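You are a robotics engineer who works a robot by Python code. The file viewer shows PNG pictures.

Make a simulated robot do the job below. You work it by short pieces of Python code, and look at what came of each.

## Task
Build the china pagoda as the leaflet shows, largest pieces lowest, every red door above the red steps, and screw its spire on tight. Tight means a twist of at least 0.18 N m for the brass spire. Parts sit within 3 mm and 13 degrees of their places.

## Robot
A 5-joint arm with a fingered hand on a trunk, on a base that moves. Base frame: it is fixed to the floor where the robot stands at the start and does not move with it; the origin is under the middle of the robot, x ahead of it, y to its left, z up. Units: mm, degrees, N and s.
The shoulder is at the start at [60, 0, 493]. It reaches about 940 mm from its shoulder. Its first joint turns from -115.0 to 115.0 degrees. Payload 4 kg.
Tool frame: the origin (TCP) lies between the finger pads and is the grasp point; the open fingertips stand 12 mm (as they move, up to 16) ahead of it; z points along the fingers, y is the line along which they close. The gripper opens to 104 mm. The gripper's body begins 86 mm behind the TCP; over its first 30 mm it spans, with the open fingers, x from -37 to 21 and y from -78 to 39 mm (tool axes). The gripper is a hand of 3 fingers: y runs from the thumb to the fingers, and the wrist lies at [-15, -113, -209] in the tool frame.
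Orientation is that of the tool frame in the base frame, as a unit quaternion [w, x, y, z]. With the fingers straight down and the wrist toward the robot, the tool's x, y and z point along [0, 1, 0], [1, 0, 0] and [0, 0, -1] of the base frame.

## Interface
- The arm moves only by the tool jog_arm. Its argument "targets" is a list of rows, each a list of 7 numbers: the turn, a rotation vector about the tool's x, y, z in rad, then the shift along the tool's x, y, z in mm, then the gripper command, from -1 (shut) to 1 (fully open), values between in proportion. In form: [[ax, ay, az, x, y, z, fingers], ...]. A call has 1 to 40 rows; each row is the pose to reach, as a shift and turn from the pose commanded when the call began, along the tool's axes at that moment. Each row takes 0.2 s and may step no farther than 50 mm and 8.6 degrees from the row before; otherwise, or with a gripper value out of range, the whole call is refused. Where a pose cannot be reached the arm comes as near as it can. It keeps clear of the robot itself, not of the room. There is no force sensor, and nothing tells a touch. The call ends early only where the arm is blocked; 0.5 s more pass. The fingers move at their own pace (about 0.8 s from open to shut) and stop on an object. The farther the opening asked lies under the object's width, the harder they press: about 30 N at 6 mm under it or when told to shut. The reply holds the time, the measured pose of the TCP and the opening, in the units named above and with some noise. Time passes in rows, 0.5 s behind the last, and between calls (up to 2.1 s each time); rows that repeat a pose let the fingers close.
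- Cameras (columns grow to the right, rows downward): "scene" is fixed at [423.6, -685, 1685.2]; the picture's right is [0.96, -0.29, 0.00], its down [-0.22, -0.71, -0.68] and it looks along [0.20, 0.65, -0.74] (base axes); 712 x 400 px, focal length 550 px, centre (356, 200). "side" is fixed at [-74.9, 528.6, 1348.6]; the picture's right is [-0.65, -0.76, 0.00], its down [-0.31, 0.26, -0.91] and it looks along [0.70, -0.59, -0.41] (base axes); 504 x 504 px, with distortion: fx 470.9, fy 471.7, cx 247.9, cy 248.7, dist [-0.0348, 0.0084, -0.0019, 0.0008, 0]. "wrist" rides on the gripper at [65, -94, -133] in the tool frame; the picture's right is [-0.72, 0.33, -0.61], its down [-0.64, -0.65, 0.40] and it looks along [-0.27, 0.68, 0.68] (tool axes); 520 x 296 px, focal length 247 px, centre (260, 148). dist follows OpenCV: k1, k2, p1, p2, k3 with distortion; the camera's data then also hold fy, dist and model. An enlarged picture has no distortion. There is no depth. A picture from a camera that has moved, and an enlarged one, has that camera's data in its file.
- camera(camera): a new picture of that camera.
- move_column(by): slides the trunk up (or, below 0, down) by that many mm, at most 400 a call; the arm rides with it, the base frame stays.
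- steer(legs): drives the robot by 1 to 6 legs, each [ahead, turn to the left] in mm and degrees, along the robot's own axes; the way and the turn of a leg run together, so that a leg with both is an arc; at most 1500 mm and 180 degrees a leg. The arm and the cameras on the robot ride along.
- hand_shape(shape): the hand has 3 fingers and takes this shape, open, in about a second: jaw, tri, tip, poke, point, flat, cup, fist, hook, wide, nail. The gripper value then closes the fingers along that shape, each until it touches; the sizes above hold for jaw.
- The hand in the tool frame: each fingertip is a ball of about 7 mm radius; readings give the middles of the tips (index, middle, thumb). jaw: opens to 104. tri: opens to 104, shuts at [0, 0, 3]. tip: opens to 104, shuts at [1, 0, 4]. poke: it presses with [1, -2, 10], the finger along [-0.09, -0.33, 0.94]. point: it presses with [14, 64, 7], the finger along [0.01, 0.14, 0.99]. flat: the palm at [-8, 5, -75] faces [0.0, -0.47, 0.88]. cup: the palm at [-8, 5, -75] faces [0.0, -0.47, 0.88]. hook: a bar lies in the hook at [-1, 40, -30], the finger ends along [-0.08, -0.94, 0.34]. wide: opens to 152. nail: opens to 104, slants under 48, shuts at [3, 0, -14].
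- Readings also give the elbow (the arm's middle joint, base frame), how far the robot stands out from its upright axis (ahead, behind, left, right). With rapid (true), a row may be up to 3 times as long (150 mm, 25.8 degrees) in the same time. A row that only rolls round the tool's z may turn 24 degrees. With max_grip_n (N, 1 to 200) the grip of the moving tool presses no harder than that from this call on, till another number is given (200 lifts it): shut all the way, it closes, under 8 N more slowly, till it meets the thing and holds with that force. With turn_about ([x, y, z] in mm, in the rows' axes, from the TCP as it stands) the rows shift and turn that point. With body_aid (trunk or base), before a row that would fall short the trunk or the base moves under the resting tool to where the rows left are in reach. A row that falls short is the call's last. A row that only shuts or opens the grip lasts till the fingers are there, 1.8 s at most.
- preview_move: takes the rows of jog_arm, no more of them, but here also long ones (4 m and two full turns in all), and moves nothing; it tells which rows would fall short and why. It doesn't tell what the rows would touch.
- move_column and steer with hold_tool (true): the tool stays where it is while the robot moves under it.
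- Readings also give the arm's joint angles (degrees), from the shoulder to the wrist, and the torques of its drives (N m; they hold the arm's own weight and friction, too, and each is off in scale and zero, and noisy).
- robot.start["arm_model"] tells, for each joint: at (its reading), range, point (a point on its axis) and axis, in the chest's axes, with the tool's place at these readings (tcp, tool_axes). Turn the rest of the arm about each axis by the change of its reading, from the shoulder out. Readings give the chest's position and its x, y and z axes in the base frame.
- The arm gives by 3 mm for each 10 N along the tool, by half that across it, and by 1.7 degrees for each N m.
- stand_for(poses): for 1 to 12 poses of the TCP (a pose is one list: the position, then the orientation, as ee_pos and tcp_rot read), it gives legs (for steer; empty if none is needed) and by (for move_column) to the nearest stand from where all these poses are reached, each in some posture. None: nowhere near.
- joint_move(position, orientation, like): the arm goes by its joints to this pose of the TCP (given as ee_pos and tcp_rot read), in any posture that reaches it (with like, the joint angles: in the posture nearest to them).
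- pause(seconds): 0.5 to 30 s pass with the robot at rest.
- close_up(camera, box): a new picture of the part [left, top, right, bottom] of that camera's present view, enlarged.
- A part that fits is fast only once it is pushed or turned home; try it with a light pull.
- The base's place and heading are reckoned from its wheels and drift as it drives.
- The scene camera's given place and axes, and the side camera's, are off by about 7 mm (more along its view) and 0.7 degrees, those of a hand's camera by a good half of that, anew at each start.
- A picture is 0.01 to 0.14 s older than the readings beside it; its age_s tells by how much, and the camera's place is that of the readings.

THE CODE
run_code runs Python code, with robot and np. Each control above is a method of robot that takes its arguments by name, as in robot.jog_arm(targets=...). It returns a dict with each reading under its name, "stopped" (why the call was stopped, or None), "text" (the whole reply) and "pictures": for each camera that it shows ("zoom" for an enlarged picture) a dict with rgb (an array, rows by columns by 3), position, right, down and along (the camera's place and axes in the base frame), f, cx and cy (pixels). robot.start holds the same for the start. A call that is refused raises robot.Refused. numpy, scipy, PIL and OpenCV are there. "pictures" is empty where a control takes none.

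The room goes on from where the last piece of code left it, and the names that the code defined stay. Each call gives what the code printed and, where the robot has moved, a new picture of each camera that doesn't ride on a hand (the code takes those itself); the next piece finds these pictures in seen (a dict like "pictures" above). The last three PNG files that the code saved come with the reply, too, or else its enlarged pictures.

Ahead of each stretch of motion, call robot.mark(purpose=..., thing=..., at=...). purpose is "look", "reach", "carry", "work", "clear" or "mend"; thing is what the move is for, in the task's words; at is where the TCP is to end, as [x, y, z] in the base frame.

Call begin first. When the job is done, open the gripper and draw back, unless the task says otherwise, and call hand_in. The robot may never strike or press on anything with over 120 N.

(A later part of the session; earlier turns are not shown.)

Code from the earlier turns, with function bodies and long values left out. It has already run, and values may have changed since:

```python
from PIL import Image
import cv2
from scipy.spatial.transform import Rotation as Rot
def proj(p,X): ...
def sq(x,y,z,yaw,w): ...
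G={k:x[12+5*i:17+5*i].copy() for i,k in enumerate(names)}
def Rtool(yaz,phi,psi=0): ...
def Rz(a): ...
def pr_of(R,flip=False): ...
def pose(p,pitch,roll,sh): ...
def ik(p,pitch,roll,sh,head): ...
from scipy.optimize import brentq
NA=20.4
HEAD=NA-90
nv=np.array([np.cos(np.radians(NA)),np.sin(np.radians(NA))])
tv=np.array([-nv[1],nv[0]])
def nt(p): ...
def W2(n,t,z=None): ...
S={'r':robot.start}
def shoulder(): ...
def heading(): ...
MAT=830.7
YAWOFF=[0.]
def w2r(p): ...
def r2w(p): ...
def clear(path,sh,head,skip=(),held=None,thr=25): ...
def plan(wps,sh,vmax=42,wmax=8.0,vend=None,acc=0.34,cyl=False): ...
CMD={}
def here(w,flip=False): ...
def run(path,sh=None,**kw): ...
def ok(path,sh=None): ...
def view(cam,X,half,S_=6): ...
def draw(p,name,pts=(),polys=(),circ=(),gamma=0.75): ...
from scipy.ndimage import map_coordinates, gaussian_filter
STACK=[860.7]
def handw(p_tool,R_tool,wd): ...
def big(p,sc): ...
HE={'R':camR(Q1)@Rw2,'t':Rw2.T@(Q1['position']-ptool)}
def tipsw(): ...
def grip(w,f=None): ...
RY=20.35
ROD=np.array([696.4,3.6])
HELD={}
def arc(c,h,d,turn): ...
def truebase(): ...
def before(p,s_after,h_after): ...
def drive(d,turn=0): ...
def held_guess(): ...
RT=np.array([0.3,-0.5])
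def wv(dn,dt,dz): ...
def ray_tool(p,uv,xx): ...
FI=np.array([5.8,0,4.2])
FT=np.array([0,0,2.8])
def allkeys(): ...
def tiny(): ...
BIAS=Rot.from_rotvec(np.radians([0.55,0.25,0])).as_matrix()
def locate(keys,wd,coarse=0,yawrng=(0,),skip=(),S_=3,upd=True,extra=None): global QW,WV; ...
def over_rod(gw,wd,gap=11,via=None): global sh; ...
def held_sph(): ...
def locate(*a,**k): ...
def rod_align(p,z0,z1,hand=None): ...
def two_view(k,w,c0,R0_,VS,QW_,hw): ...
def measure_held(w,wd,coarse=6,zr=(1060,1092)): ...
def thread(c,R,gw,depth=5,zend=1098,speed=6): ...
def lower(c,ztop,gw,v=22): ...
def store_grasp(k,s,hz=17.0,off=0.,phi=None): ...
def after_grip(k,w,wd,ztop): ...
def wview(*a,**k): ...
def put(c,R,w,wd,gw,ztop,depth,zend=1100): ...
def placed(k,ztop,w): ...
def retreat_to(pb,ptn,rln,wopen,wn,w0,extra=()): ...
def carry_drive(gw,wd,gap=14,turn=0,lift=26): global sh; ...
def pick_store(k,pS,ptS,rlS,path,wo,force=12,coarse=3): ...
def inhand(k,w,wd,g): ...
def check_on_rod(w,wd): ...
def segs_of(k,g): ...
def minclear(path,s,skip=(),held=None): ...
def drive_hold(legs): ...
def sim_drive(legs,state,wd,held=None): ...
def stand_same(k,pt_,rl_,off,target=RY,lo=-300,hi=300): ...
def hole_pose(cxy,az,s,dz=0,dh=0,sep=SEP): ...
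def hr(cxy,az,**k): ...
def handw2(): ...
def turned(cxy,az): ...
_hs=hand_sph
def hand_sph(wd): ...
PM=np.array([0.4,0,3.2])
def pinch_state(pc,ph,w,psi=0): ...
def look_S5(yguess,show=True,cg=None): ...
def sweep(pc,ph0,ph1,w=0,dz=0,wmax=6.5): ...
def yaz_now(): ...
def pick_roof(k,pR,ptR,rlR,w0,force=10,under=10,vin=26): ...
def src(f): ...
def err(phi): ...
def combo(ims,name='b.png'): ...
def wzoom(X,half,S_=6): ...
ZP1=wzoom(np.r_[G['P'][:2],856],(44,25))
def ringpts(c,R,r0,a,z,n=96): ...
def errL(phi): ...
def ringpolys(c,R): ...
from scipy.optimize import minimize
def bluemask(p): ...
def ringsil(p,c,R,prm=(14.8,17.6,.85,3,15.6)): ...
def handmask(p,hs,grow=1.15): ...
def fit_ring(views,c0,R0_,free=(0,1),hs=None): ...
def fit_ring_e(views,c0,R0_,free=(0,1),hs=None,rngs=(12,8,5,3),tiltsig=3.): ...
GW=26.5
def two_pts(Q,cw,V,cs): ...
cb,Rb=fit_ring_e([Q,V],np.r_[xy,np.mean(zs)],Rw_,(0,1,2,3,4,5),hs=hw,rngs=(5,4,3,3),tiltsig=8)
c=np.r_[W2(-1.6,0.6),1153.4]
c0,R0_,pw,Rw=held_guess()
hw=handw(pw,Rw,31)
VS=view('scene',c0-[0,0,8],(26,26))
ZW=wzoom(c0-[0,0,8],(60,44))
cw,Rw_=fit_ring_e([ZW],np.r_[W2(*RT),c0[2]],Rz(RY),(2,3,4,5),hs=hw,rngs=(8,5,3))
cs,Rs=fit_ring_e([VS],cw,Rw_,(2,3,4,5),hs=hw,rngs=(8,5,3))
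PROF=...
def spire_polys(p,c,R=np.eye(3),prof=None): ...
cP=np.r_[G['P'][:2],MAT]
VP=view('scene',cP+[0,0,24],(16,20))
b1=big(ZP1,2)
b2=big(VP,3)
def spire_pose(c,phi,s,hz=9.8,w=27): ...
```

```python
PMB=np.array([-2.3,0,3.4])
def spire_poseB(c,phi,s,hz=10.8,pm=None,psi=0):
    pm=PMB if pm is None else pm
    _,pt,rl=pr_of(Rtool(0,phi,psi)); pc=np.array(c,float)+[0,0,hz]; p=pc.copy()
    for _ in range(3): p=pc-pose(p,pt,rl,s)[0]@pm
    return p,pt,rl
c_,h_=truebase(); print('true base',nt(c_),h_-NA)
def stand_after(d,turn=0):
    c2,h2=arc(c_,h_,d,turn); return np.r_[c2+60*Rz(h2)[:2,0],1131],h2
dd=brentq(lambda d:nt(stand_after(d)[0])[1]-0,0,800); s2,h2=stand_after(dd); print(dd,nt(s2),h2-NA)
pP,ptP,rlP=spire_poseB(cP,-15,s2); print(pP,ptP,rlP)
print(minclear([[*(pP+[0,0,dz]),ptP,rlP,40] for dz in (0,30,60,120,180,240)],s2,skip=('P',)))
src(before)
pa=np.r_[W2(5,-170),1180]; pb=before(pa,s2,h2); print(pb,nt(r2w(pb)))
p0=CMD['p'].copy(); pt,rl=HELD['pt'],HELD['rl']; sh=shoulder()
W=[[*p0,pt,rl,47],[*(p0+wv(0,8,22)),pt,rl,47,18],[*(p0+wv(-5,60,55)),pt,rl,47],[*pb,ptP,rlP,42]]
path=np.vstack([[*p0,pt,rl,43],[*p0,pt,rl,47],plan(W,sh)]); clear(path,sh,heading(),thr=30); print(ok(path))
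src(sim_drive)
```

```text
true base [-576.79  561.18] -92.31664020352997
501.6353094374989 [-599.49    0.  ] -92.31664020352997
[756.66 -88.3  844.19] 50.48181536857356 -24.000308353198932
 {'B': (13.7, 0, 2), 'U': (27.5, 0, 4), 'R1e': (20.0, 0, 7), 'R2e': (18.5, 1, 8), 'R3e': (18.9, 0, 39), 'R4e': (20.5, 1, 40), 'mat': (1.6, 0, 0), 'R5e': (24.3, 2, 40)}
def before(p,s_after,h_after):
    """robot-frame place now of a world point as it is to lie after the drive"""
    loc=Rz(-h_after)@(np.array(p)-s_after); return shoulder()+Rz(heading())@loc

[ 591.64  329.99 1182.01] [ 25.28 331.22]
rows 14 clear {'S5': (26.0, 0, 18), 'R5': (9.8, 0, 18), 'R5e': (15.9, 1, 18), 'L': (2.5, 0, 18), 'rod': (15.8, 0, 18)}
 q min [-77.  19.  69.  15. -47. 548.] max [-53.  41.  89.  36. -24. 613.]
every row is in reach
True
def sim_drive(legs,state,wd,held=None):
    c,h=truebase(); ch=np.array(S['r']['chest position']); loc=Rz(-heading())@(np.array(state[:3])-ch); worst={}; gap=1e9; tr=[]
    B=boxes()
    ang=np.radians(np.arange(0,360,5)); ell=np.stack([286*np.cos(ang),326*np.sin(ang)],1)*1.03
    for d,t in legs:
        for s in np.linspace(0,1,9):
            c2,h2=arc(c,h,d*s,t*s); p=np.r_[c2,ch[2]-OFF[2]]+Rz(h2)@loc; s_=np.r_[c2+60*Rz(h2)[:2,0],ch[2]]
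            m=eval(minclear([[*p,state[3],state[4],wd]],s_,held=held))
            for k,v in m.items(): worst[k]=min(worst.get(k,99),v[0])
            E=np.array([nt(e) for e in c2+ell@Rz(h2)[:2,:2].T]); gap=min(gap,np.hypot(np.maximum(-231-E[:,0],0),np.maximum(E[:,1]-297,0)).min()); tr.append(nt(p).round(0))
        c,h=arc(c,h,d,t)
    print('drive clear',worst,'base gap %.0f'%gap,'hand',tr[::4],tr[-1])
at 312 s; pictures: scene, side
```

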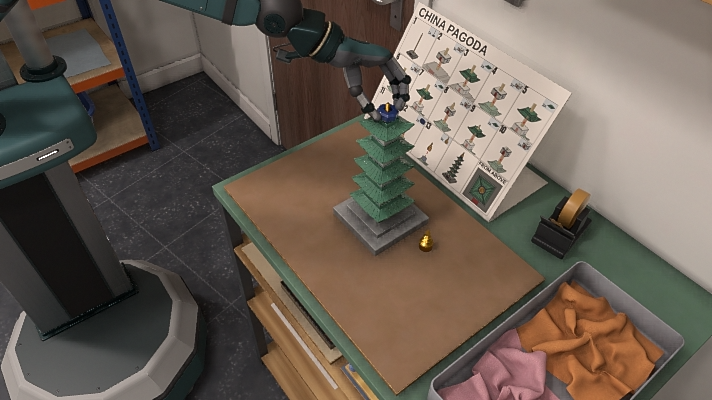

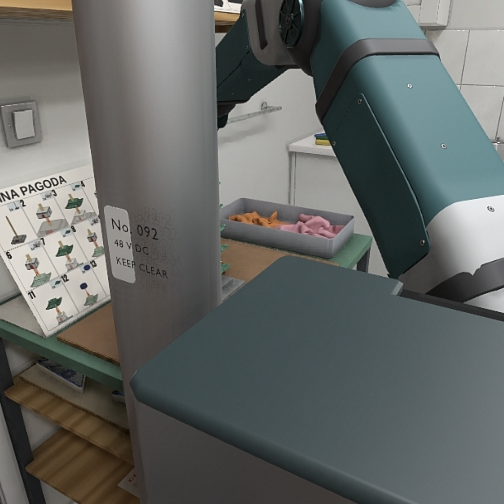

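```python
sim_drive([(dd,0)],path[-1],42)
robot.mark(purpose='clear',thing='blue ring',at=[float(v) for v in pb]); run(path)
VS=view('scene',np.r_[ROD,1106],(24,24)); combo([draw(big(VS,2),None,gamma=.6),draw(big(VS,2),None,polys=ringpolys(np.r_[W2(*RT),1111],Rz(RY)),gamma=.6)])
```

```text
drive clear {} base gap 20 hand [array([ 25., 331.]), array([15., 81.]), array([   5., -170.])] [   5. -170.]
t 315.7 stop None ee [591.2, 330.5, 1181.3] w 42.2 q [-76.6, 20.8, 83.2, 36.7, -24.2] tq [-0.62, -15.52, -11.7, -0.72, 0.12] base [-55.6, 311.5, -69.8] chest z 1133.0
at 316 s; pictures: scene, side, b.png
```

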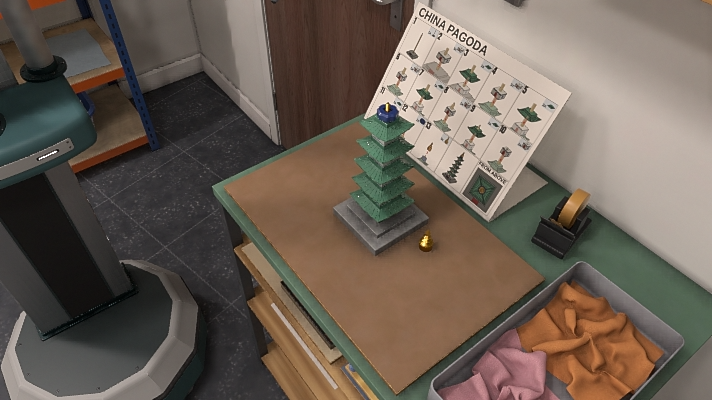

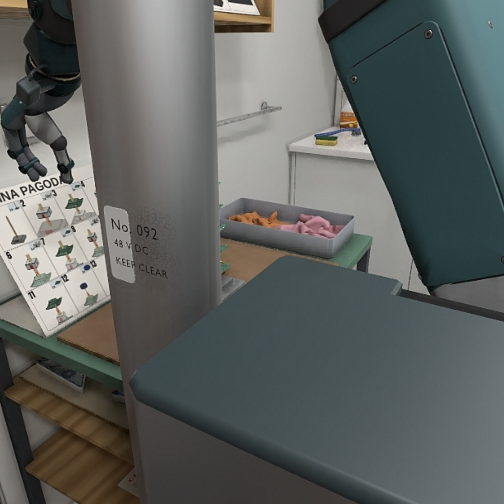

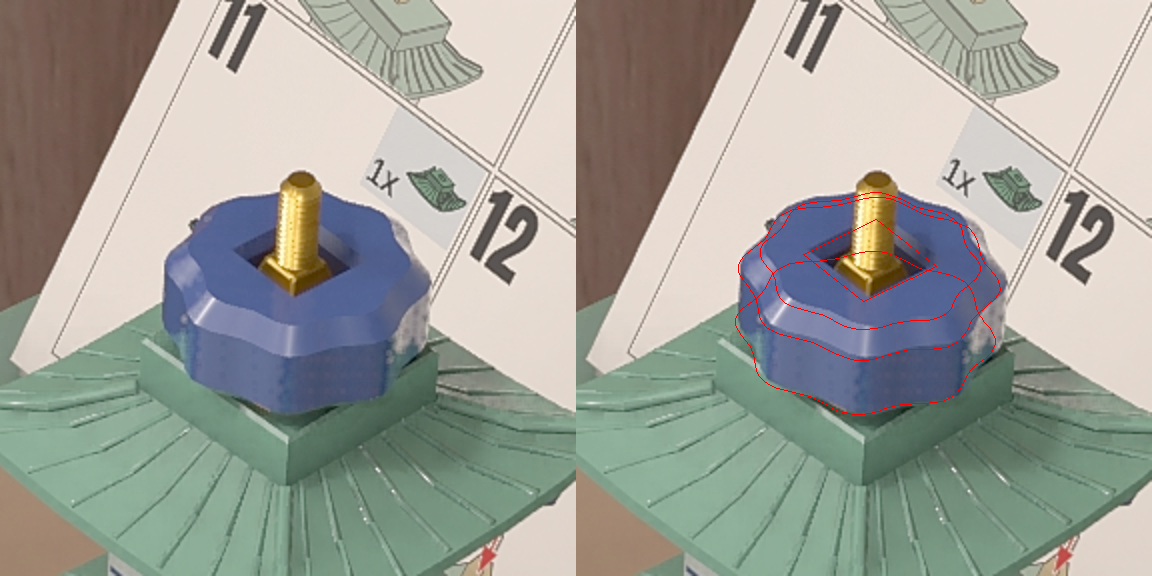

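```python
robot.mark(purpose='reach',thing='spire',at=[float(v) for v in w2r(pP)])
r=drive(dd,0); print(r['text'][:120]); sh=shoulder(); sw=r2w(sh); print(nt(sw),nt(r2w(CMD['p'])))
S['pw']=r2w(CMD['p']); S['Rw']=BIAS@Rz(-YAWOFF[0])@CMD['R']
VS=view('scene',S['pw'],(36,36)); VD=view('side',S['pw'],(36,36)); WV=wview(2)
q=dict(WV); q['position']=S['pw']+S['Rw']@HE['t']; q['right'],q['down'],q['along']=HE['R']@S['Rw'].T
combo([draw(VS,None,circ=tipsw()),draw(VD,None,circ=tipsw()),draw(q,None,polys=[sq(*G[k]) for k in ('B','U','R5')]+spire_polys(q,cP)).resize((759,432))])
```

```text
t 318.5 stop None ee [768.1, -142.1, 1179.8] w 42.2 q [-76.7, 20.7, 83.3, 36.6, -24.1] tq [-0.96, -15.81, -11.5, -0.78, 0.07] base [125.6, -157.6, -70.0] chest z 1132.3
t: 318.5
ee_pos: [768.1, -142.1, 1179.8]
tcp_rot: [0.109, 0.528, 0.839, -0.071]
width: 42.2
shape: jaw
fingertips: [[6.5
[-598.73    0.59] [   5. -170.]
at 318 s; pictures: scene, side, a.png, b.png
```

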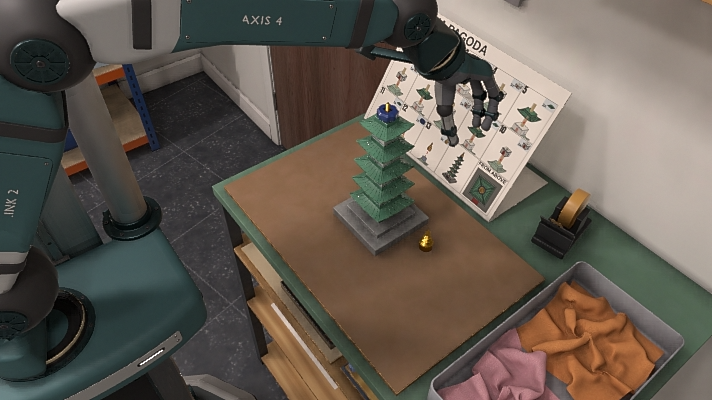

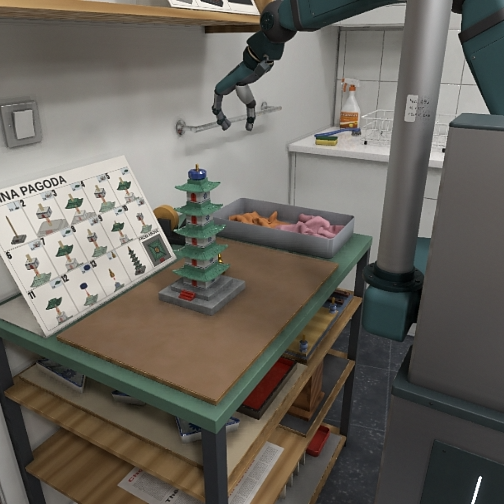

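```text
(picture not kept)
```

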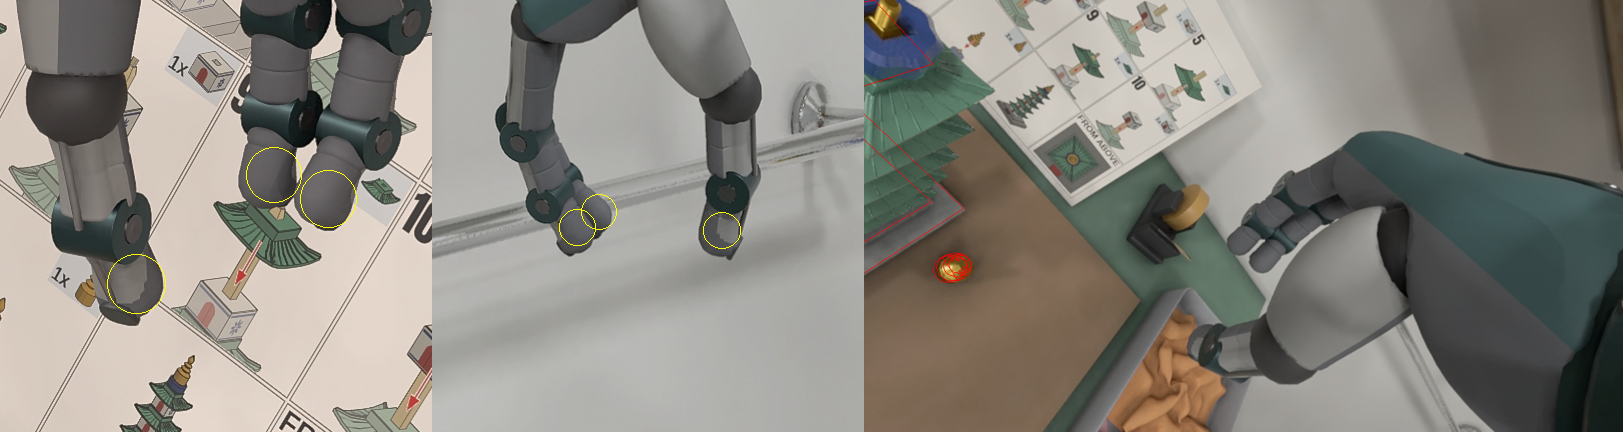

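```python
VD=view('side',np.r_[ROD,975],(52,84),5); VS=view('scene',np.r_[ROD,975],(56,84),5)
combo([draw(VD,None,gamma=.7),draw(VS,None,gamma=.7)])
pP,ptP,rlP=spire_poseB(cP,-15,sw); wo=40
W=[here(42),[*w2r(np.r_[W2(18,-152),1020]),ptP,rlP,wo],[*w2r(pP+wv(0,-10,66)),ptP,rlP,wo]]
path=plan(W,sh); clear(path,sh,heading(),thr=40)
```

```text
rows 9 clear {'R4e': (32.9, 8, 47), 'R5e': (31.6, 8, 40), 'Pt': (21.8, 8, 0), 'R3e': (31.3, 8, 8)}
 q min [-82.  21.  85.   1. -24. 515.] max [-77.  42.  97.  35. -24. 564.]
at 318 s; pictures: b.png
```

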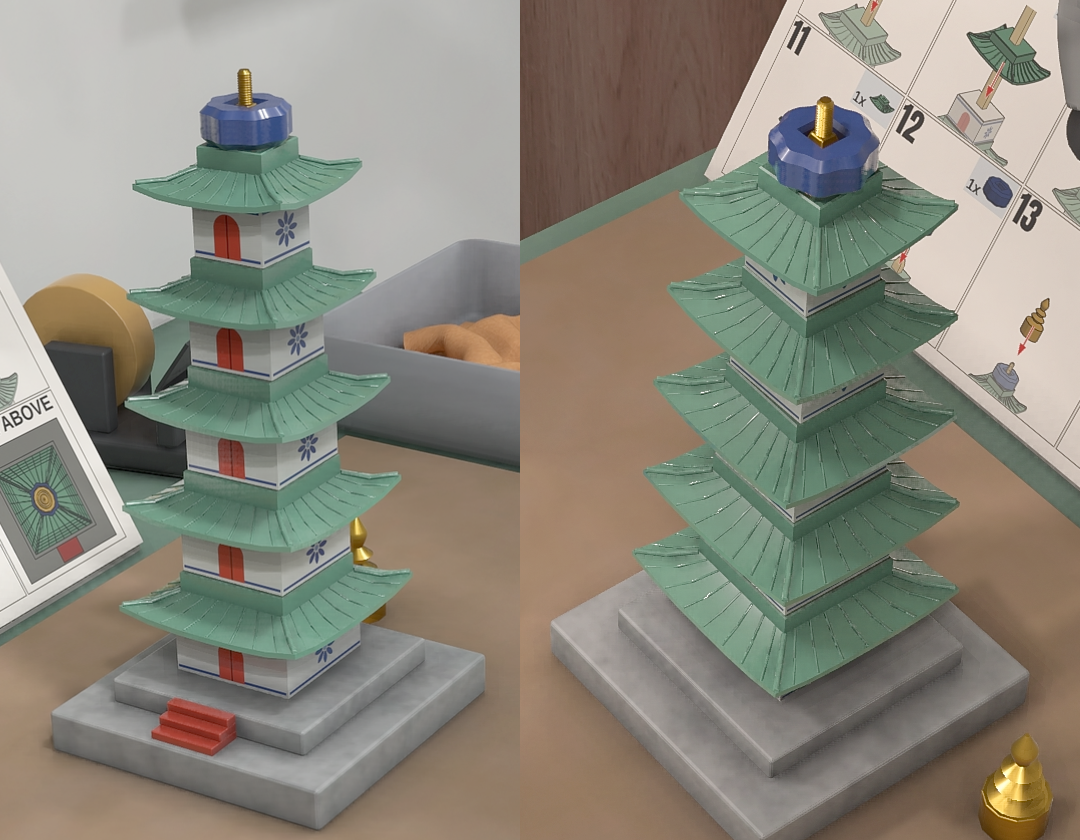

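```python
wo=42; path[:,5]=wo
run(path); locate(allkeys(),wo,coarse=5,yawrng=(-.6,0,.6)); sw=r2w(sh); print(nt(sw))
ZP=wzoom(cP+[0,0,22],(52,40)); VP=view('scene',cP+[0,0,24],(20,24))
combo([draw(QW,None,polys=[sq(*G[k]) for k in ('B','U','S1')]).resize((843,480)),draw(ZP,None,polys=spire_polys(ZP,cP),gamma=.6)])
```

```text
t 320.6 stop None ee [767.8, -83.9, 912.3] w 42.2 q [-81.8, 41.9, 96.7, 1.9, -24.0] tq [0.42, -18.55, -9.22, -0.78, 0.05] base [125.6, -157.5, -70.0] chest z 1133.6
pnp {'n': 84, 'med': 0.0, 'inl': 0.98} tool w [759.9  -93.84 910.18] shift [-0.58  3.71 -0.  ] rot [0.  0.  0.9] dz 1.3
[-599.76   -5.57]
at 321 s; pictures: scene, side, a.png, b.png
```

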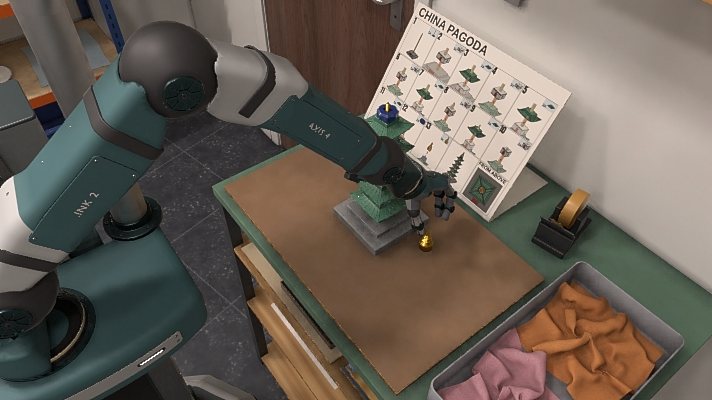

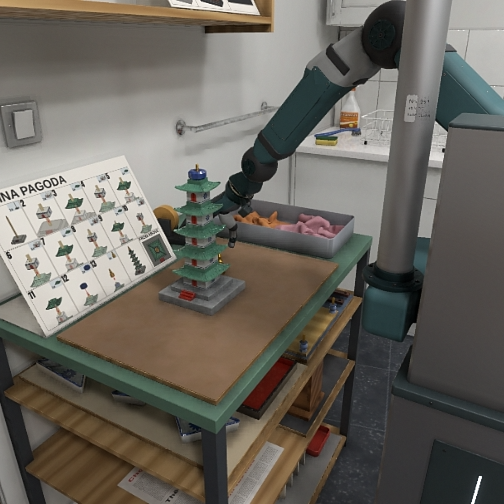

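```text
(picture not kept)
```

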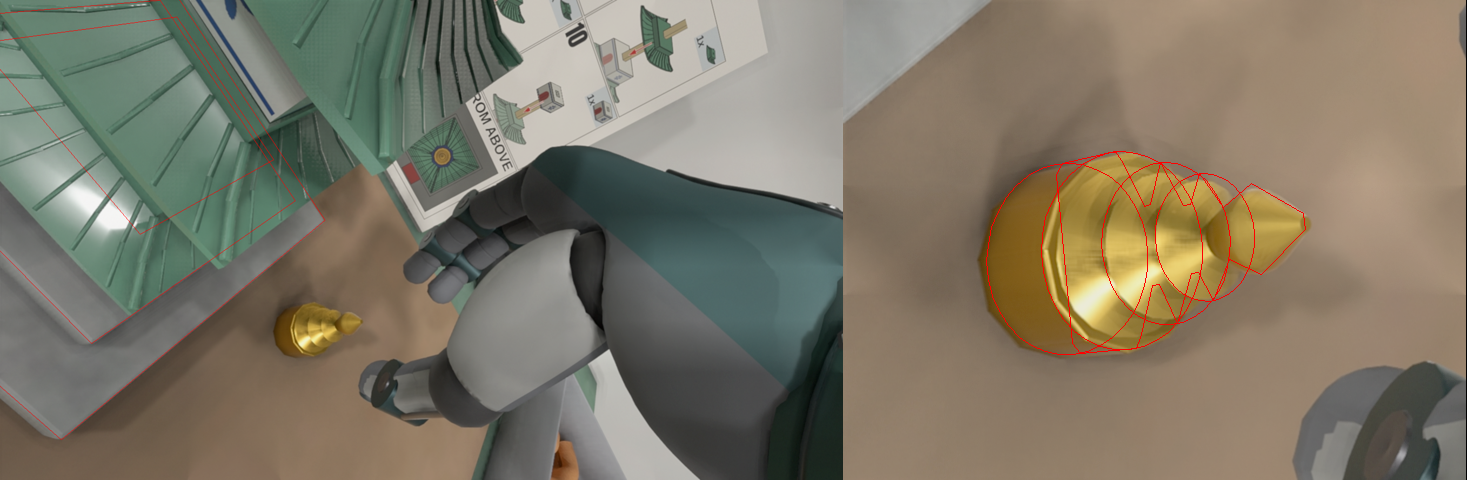

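```python
pP,ptP,rlP=spire_poseB(cP,-15,sw,hz=11.3); pg=w2r(pP)
path=plan([here(wo),[*(pg+[0,0,36]),ptP,rlP,wo,22],[*pg,ptP,rlP,wo,12]],sh); clear(path,sh,heading(),thr=25); run(path)
locate(allkeys(),wo); print(tipsw()-cP); print('axis in tool',S['Rw'].T@(cP+[0,0,11.3]-S['pw']))
ZP=wzoom(cP+[0,0,22],(60,44)); VP=view('scene',cP+[0,0,18],(26,24))
combo([draw(ZP,None,polys=spire_polys(ZP,cP),gamma=.6,circ=tipsw()),draw(big(VP,2),None,polys=spire_polys(VP,cP),gamma=.6,circ=tipsw())])
```

```text
rows 6 clear {'Pt': (12.1, 1, 18), 'R3e': (19.6, 5, 39), 'R2e': (17.6, 3, 8), 'R4e': (21.0, 3, 40), 'P': (3.0, 5, 0), 'B': (13.6, 5, 2), 'mat': (2.1, 5, 0), 'R1e': (19.8, 5, 7)}
 q min [-82.  43.  96.  -5. -24. 514.] max [-82.  49.  97.   0. -24. 519.]
t 322.2 stop None ee [763.8, -81.0, 847.3] w 42.7 q [-82.3, 49.7, 95.9, -5.0, -24.0] tq [-0.25, -19.0, -7.14, -0.66, 0.06] base [125.6, -157.5, -70.0] chest z 1133.6
pnp {'n': 96, 'med': 0.24, 'inl': 1.0} tool w [756.72 -88.63 844.79] shift [ 0.08 -0.32  0.1 ] rot [0.01 0.02 0.05] dz 1.2
[[ 19.91  21.12   9.4 ]
 [ 27.94   6.45  12.65]
 [-26.25 -13.33  10.75]]
axis in tool [-2.01  0.09  3.4 ]
at 322 s; pictures: scene, side, a.png, b.png
```

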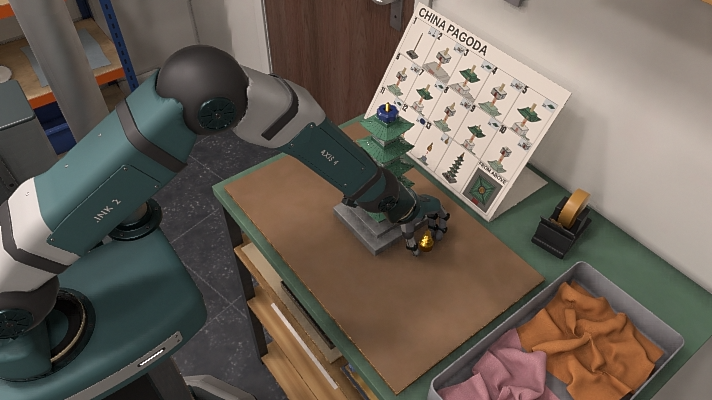

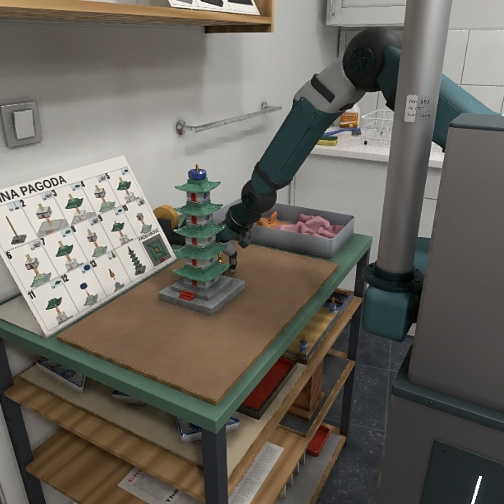

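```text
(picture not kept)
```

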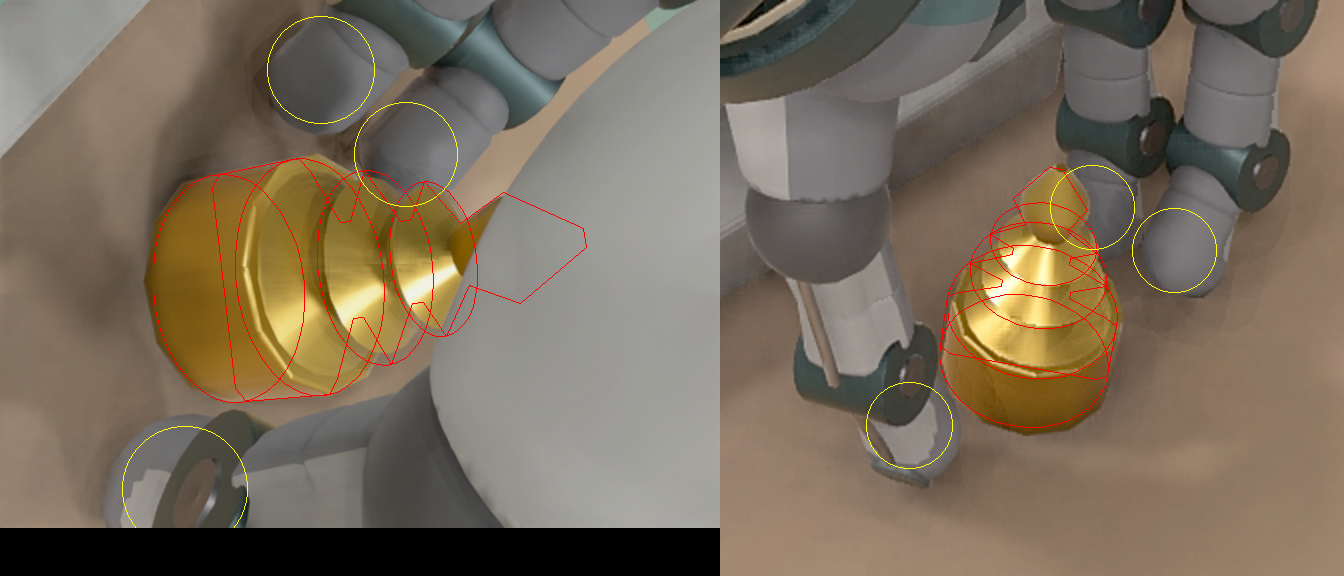

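```python
grip(0,10); print(S['r']['fingertips'])
PROF=np.array([[13.7,0],[13.7,0.1],[13.7,15],[12.4,16],[5.5,19.5],[5.5,21],[11,24],[4.6,28],[4.6,29.5],[8.3,32],[3.4,36],[5.8,42],[1,51]])
locate(allkeys(),24); print(tipsw()-cP)
ZP=wzoom(cP+[0,0,22],(60,44)); VP=view('scene',cP+[0,0,18],(26,24))
combo([draw(ZP,None,polys=spire_polys(ZP,cP),gamma=.6,circ=tipsw()),draw(big(VP,2),None,polys=spire_polys(VP,cP),gamma=.6,circ=tipsw())])
```

```text
t 323.7 stop None ee [763.6, -79.5, 845.4] w 20.7 q [-82.3, 49.6, 96.2, -5.5, -23.9] tq [0.52, -17.72, -5.97, -0.21, -0.03] base [125.6, -157.5, -70.0] chest z 1133.6
[[6.1, 17.0, 4.1], [-10.8, 16.6, 4.3], [-0.1, -18.5, 2.8]]
pnp {'n': 98, 'med': 0.12, 'inl': 1.0} tool w [755.86 -88.79 844.37] shift [-0.86 -0.16 -0.42] rot [ 0.01  0.01 -0.08] dz 1.6
[[  9.94  14.95   8.2 ]
 [ 17.8    0.53  12.2 ]
 [-17.96  -7.73  10.96]]
at 324 s; pictures: scene, side, a.png, b.png
```

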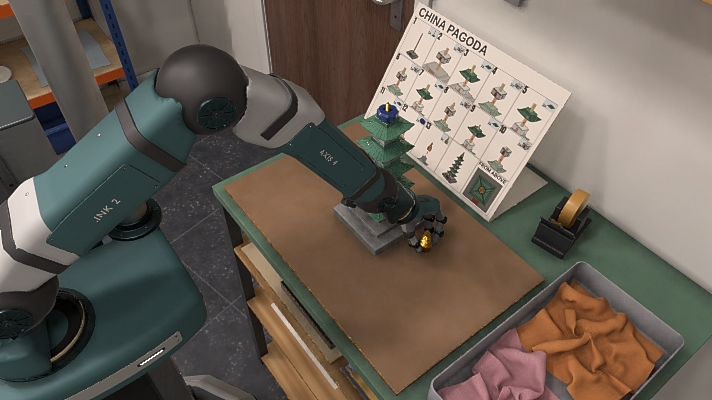

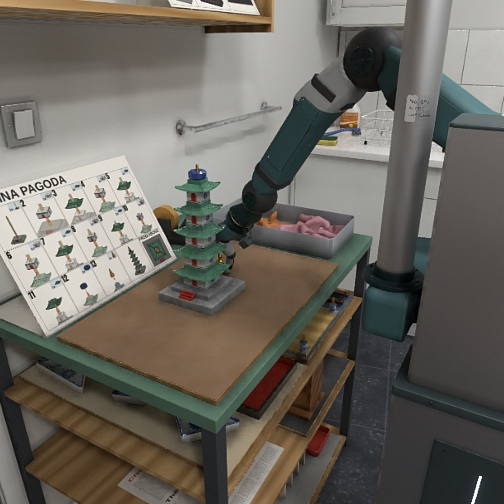

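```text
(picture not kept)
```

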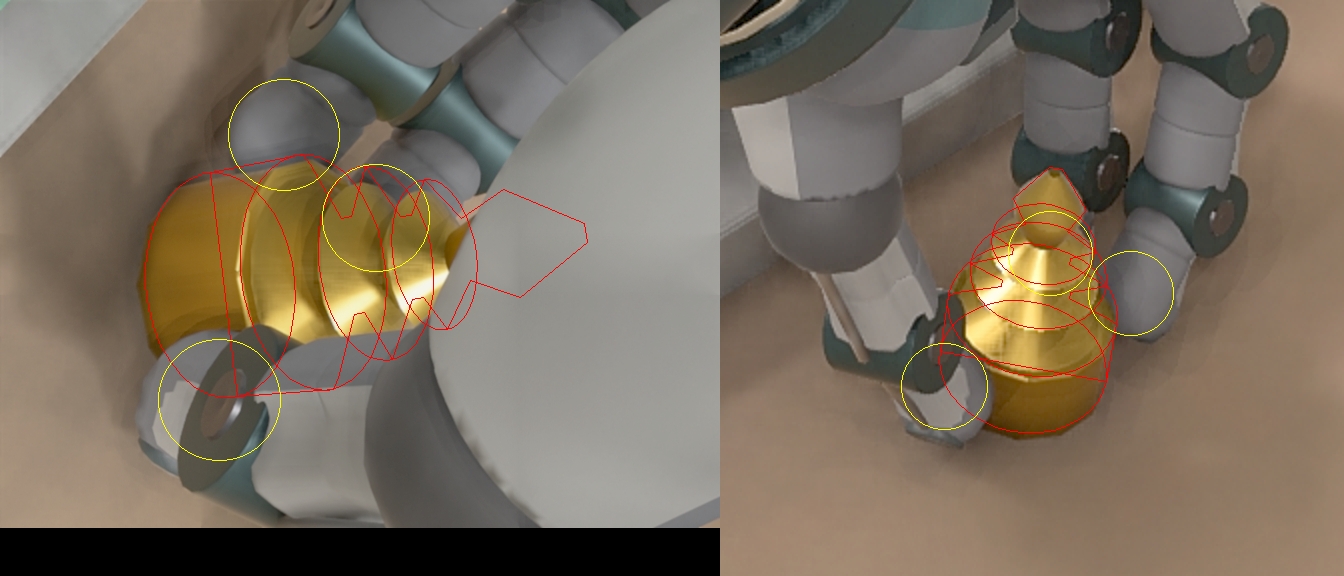

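```python
cPe=cP+[-0.7,-0.7,0]; Rw=Rz(-YAWOFF[0])@CMD['R']; pw=r2w(CMD['p'])
PT=Rw.T@(cPe-pw); PR_=Rw.T.copy(); GP=G.pop('P'); print(PT)
ptsP=PT+np.array([[13.7*np.cos(a),13.7*np.sin(a),0] for a in np.linspace(0,6.28,9)]+[[0,0,0]])@PR_.T
STUD=np.r_[W2(*RT),1126.]
def tcp_spire(cw,pt,rl):
    pe=w2r(cw)
    for _ in range(3): pe=w2r(cw)-pose(pe,pt,rl,sh)[0]@PT
    return pe
pe=tcp_spire(STUD+[0,0,14],ptP,rlP); p0=CMD['p'].copy()
W=[here(0),[*(p0+wv(0,-5,28)),ptP,rlP,0,16],[*w2r(np.r_[W2(18,-128),990]),ptP,rlP,0],[*w2r(np.r_[W2(8,-100),1140]),ptP,rlP,0],[*pe,ptP,rlP,0,25]]
path=plan(W,sh,vmax=36); p2=path.copy(); p2[:,5]=22; clear(p2,sh,heading(),held=ptsP,thr=30); print(ok(path)); print(np.array([[*nt(r2w(p[:3])),p[2]] for p in path]).round(0))
```

```text
[ 0.31 -0.03 14.07]
rows 15 clear {'B': (22.8, 0, 1), 'R1e': (26.8, 0, 5), 'R2e': (20.4, 0, 8), 'R3e': (24.2, 0, 38), 'R4e': (23.3, 0, 40), 'mat': (14.1, 0, 0), 'held-mat': (12.4, 0), 'L': (29.0, 12, 0), 'held-L': (27.3, 12), 'rod': (17.9, 13, 0), 'held-rod': (13.9, 13)}
 q min [-92.  17.  91.  -4. -24. 512.] max [-80.  48.  98.  31. -24. 541.]
every row is in reach
True
[[  24. -110.  858.]
 [  24. -112.  874.]
 [  22. -116.  897.]
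 [  20. -122.  931.]
 [  18. -127.  966.]
 [  18. -128. 1002.]
 [  17. -126. 1038.]
 [  15. -121. 1073.]
 [  13. -115. 1108.]
 [   9. -103. 1139.]
 [   5.  -81. 1148.]
 [   3.  -56. 1152.]
 [   2.  -32. 1154.]
 [  -0.   -9. 1155.]
 [  -1.    3. 1155.]]
at 324 s; pictures: scene, side
```

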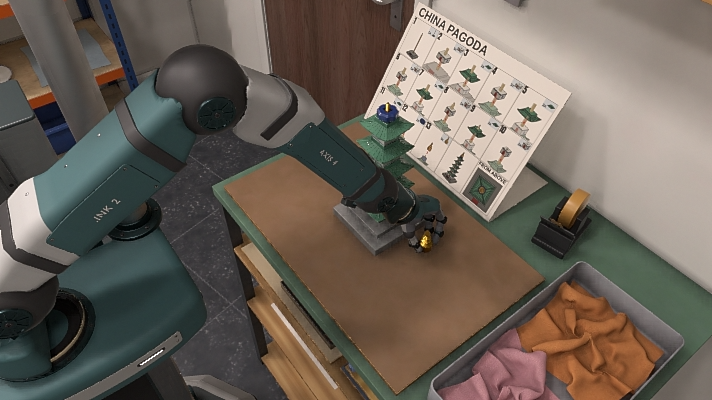

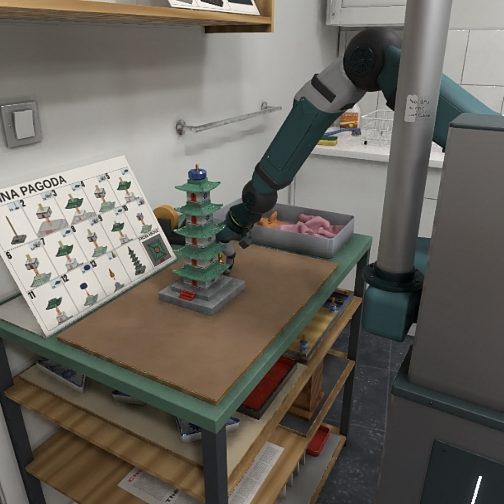

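```python
robot.mark(purpose='carry',thing='spire',at=[float(v) for v in pe-[0,0,18]])
run(path)
def sp_guess():
    pw=r2w(CMD['p']); Rw=Rz(-YAWOFF[0])@CMD['R']; return pw+Rw@PT
def wcam(S_=3):
    global QW
    S['pw']=r2w(CMD['p']); S['Rw']=BIAS@Rz(-YAWOFF[0])@CMD['R']
    q=dict(robot.start['pictures']['wrist']); q['f']=q['f']*3; q['cx']*=3; q['cy']*=3; q.pop('dist',None)
    q['position']=S['pw']+S['Rw']@HE['t']; q['right'],q['down'],q['along']=HE['R']@S['Rw'].T; QW=q
wcam(); c0=sp_guess()
VS=view('scene',c0+[0,0,5],(24,32)); VD=view('side',c0+[0,0,5],(22,28)); ZW=wzoom(c0-[0,0,6],(64,44))
studp=[np.array([[*W2(*RT),1112],STUD])]+ringpolys(np.r_[W2(*RT),1111.6],Rz(RY))[:1]
combo([draw(big(VS,2),None,polys=spire_polys(VS,c0)+studp,gamma=.6),draw(big(VD,2),None,polys=spire_polys(VD,c0)+studp,gamma=.6)],'b.png')
combo([draw(ZW,None,polys=spire_polys(ZW,c0)+studp,gamma=.6)],'c.png')
```

```text
t 327.1 stop None ee [700.8, 13.3, 1154.2] w 20.2 q [-92.2, 16.7, 93.4, 30.0, -24.0] tq [-0.39, -14.78, -12.32, -0.94, 0.1] base [125.6, -157.5, -70.0] chest z 1133.6
at 327 s; pictures: scene, side, a.png, b.png, c.png
```

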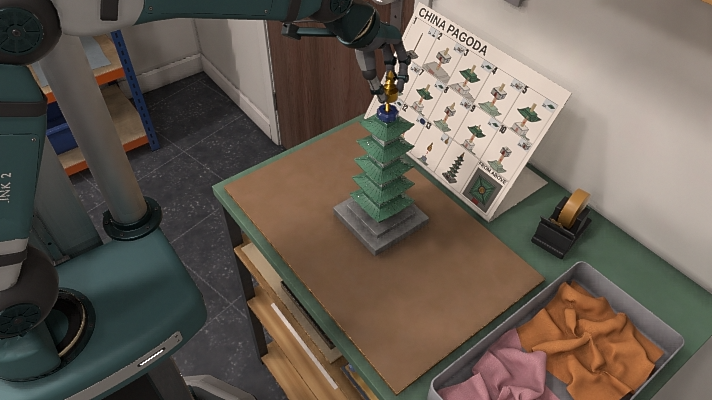

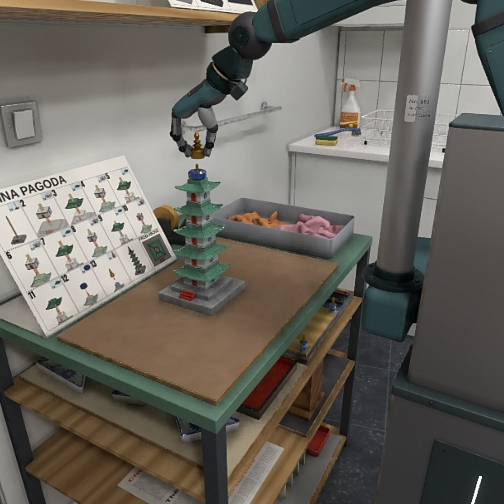

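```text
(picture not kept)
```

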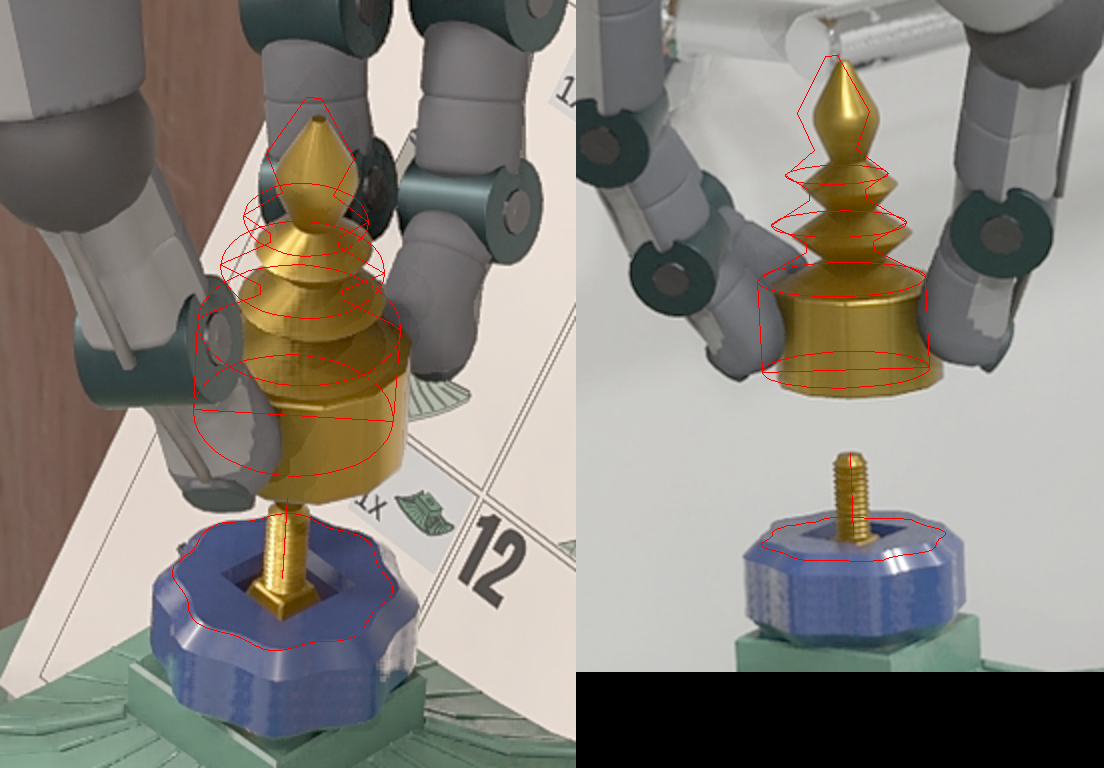

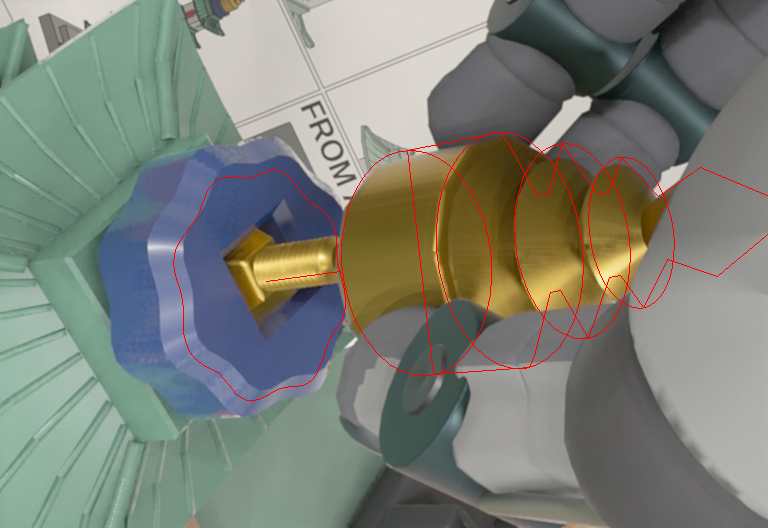

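```python
def brass(p):
    a=gaussian_filter(p['rgb'].astype(float),(.7,.7,0)); r_,g_,b_=a[...,0],a[...,1],a[...,2]
    y=(np.minimum(r_,g_*1.25)-b_)/(np.maximum(r_,g_)+15); return np.clip((y-.27)/.16,0,1)*(r_>=g_*.98)
def revsil(p,c,R,prof):
    m=np.zeros(p['rgb'].shape[:2],np.uint8); th=np.linspace(0,2*np.pi,36,endpoint=False); cs_=np.stack([np.cos(th),np.sin(th),0*th],1)
    L=[proj(p,c+(cs_*r+[0,0,z])@R.T) for r,z in prof]
    for A,B in zip(L,L[1:]):
        h=cv2.convexHull(np.round((np.vstack([A,B])-.5)*16).astype(np.int32)); cv2.fillConvexPoly(m,h,255,cv2.LINE_AA,4)
    return m/255.
STUDP=np.array([[3,-12.5],[3,-1.2],[1.9,0]])
def fit_rev(views,c0,prof,free=(0,1,2,3,4),wts=None,R0_=np.eye(3),quiet=False,step=1.2):
    M=[brass(p) for p in views]; free=list(free)
    def PR(z):
        d=np.zeros(6); d[free]=z; return c0+d[:3],Rot.from_rotvec(np.radians(d[3:])).as_matrix()@R0_
    def f(z):
        c,R=PR(z); t=0
        for p,m,(wi,wo_) in zip(views,M,wts):
            s_=revsil(p,c,R,prof); t+=(np.maximum(s_-m,0)*wi+np.maximum(m-s_,0)*wo_).sum()*(np.linalg.norm(c0-p['position'])/p['f'])**2
        return t
    n=len(free); x0=np.zeros(n)
    for st in (step,.4):
        s=minimize(f,x0,method='Nelder-Mead',options=dict(initial_simplex=x0+np.vstack([np.zeros(n),np.eye(n)*st]),xatol=.03,fatol=.03)); x0=s.x
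    c,R=PR(s.x)
    if not quiet: print('rev fit cost %.1f'%s.fun,'nt',nt(c),'z %.2f'%c[2],'lean nt',np.degrees([R[:2,2]@nv,R[:2,2]@tv]))
    return c,R
def dil(m,k): return cv2.dilate((m>.5).astype(np.uint8),cv2.getStructuringElement(cv2.MORPH_ELLIPSE,(2*k+1,2*k+1))).astype(float)
def greyish(p):
    a=gaussian_filter(p['rgb'].astype(float),(.7,.7,0)); return ((a.max(2)-a.min(2))/(a.max(2)+15)<.25)|((a[...,1]>a[...,0])&(a.max(2)<110))
def sp_wts(views,c,with_stud=True):
    out=[]
    for p in views:
        near=dil(revsil(p,c,np.eye(3),PROF),16); st=dil(revsil(p,STUD,np.eye(3),[[4.5,-17],[3.2,-12],[3.2,0]]),3) if with_stud else 0*near
        hs=handw2(); fr=hs[np.linalg.norm(hs[:,:3]-p['position'],axis=1)<np.linalg.norm(c+[0,0,20]-p['position'])+12]
        hm=handmask(p,fr,1.3)*greyish(p)
        out.append((near*(1-hm),near*(1-st)))
    return out
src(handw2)
PROF=np.array([[13.5,0],[13.5,0.1],[13.5,15],[12.4,16],[5.5,19.5],[5.5,21],[10.3,24.5],[4.8,28.5],[4.6,29],[8,32.5],[3.0,36.5],[5.6,43],[1,52]])
cg=c0+[1,-1,-2]; cF,RF=fit_rev([VS,VD],cg,PROF,wts=sp_wts([VS,VD],cg))
ws=[]
for p in (VS,VD):
    near=dil(revsil(p,STUD,np.eye(3),[[3,-9],[3,0]]),5); sp=dil(revsil(p,cF,RF,PROF),2); low=dil(revsil(p,STUD,np.eye(3),[[5,-17],[5,-13]]),1); w_=near*(1-sp)*(1-low); ws.append((w_,w_))
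cSt,_=fit_rev([VS,VD],STUD,STUDP,free=(0,1,2),wts=ws,step=.6)
bm=lambda p:Image.fromarray((brass(p)*255).astype(np.uint8)).convert('RGB')
combo([draw(big(VS,2),None,polys=spire_polys(VS,cF,RF)+spire_polys(VS,cSt,prof=np.vstack([STUDP]*4))[:1],gamma=.6),draw(big(VD,2),None,polys=spire_polys(VD,cF,RF)+spire_polys(VD,cSt,prof=np.vstack([STUDP]*4))[:1],gamma=.6),bm(VS),bm(VD)],'b.png')
```

```text
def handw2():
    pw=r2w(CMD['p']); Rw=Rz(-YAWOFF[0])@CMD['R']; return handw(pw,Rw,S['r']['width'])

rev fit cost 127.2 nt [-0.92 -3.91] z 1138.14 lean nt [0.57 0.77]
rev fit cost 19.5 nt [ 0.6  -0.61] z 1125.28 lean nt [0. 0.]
at 327 s; pictures: b.png
```

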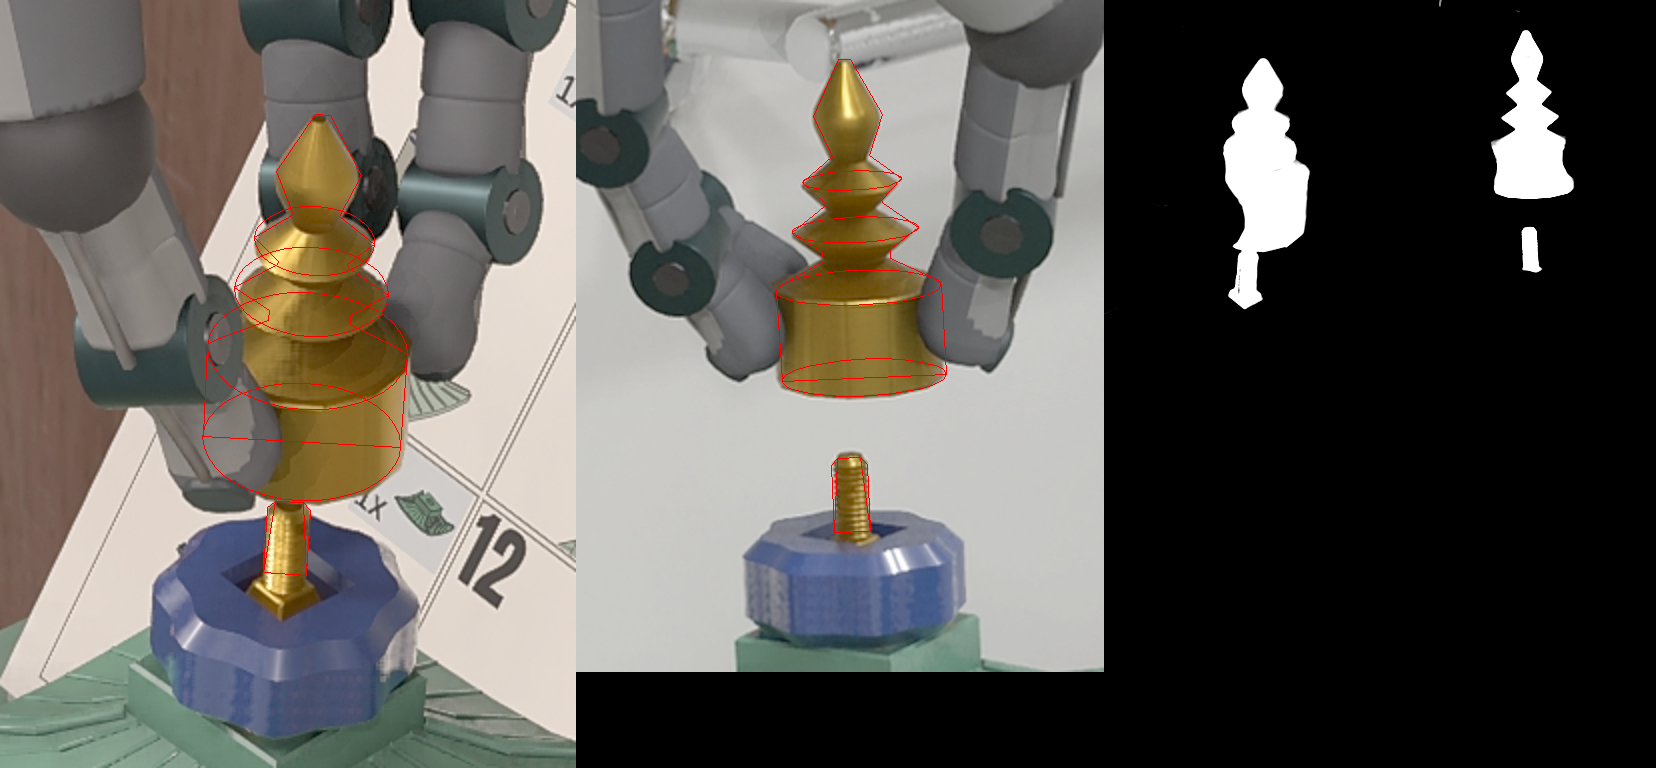

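```python
STUD=np.r_[W2(0.5,-0.55),1125.5]
def meas_spire(cg,with_stud=True,free=(0,1,2,3,4),name='b.png',zc=None):
    global VS,VD
    cc=np.r_[STUD[:2],cg[2]+10]
    VS=view('scene',cc,(22,28)); VD=view('side',cc,(20,24))
    c,R=fit_rev([VS,VD],cg,PROF,free=free,wts=sp_wts([VS,VD],cg,with_stud))
    if name: combo([draw(big(VS,2),None,polys=spire_polys(VS,c,R)[:1],gamma=.6),draw(big(VD,2),None,polys=spire_polys(VD,c,R)[:1],gamma=.6)],name)
    return c,R
def tq(n=25):
    T=np.array([robot.camera(camera='wrist')['joint torques'] for _ in range(n)])[:,[0,1,3,5,6]]; return T.mean(0).round(3),(T.std(0)/np.sqrt(n)).round(3)
try: print(tq())
except Exception as e: print('tq',e, robot.camera(camera='wrist').keys())
d=STUD+[0,0,2.2]-cF; p0=CMD['p'].copy(); dv=Rz(YAWOFF[0])@d
run(plan([here(0),[*(p0+dv*[1,1,.6]),ptP,rlP,0,4],[*(p0+dv),ptP,rlP,0,3]],sh))
cF,RF=meas_spire(STUD+[0,0,2.2])
```

```text
tq 'joint torques' dict_keys(['stopped', 'text', 'taken', 'pictures'])
t 328.2 stop None ee [700.5, 17.5, 1143.0] w 20.2 q [-92.7, 17.5, 94.2, 28.5, -24.0] tq [-0.05, -15.31, -11.71, -0.96, 0.03] base [125.6, -157.5, -70.0] chest z 1133.6
rev fit cost 118.7 nt [1.1  1.33] z 1126.78 lean nt [0.43 0.84]
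at 328 s; pictures: scene, side, b.png
```

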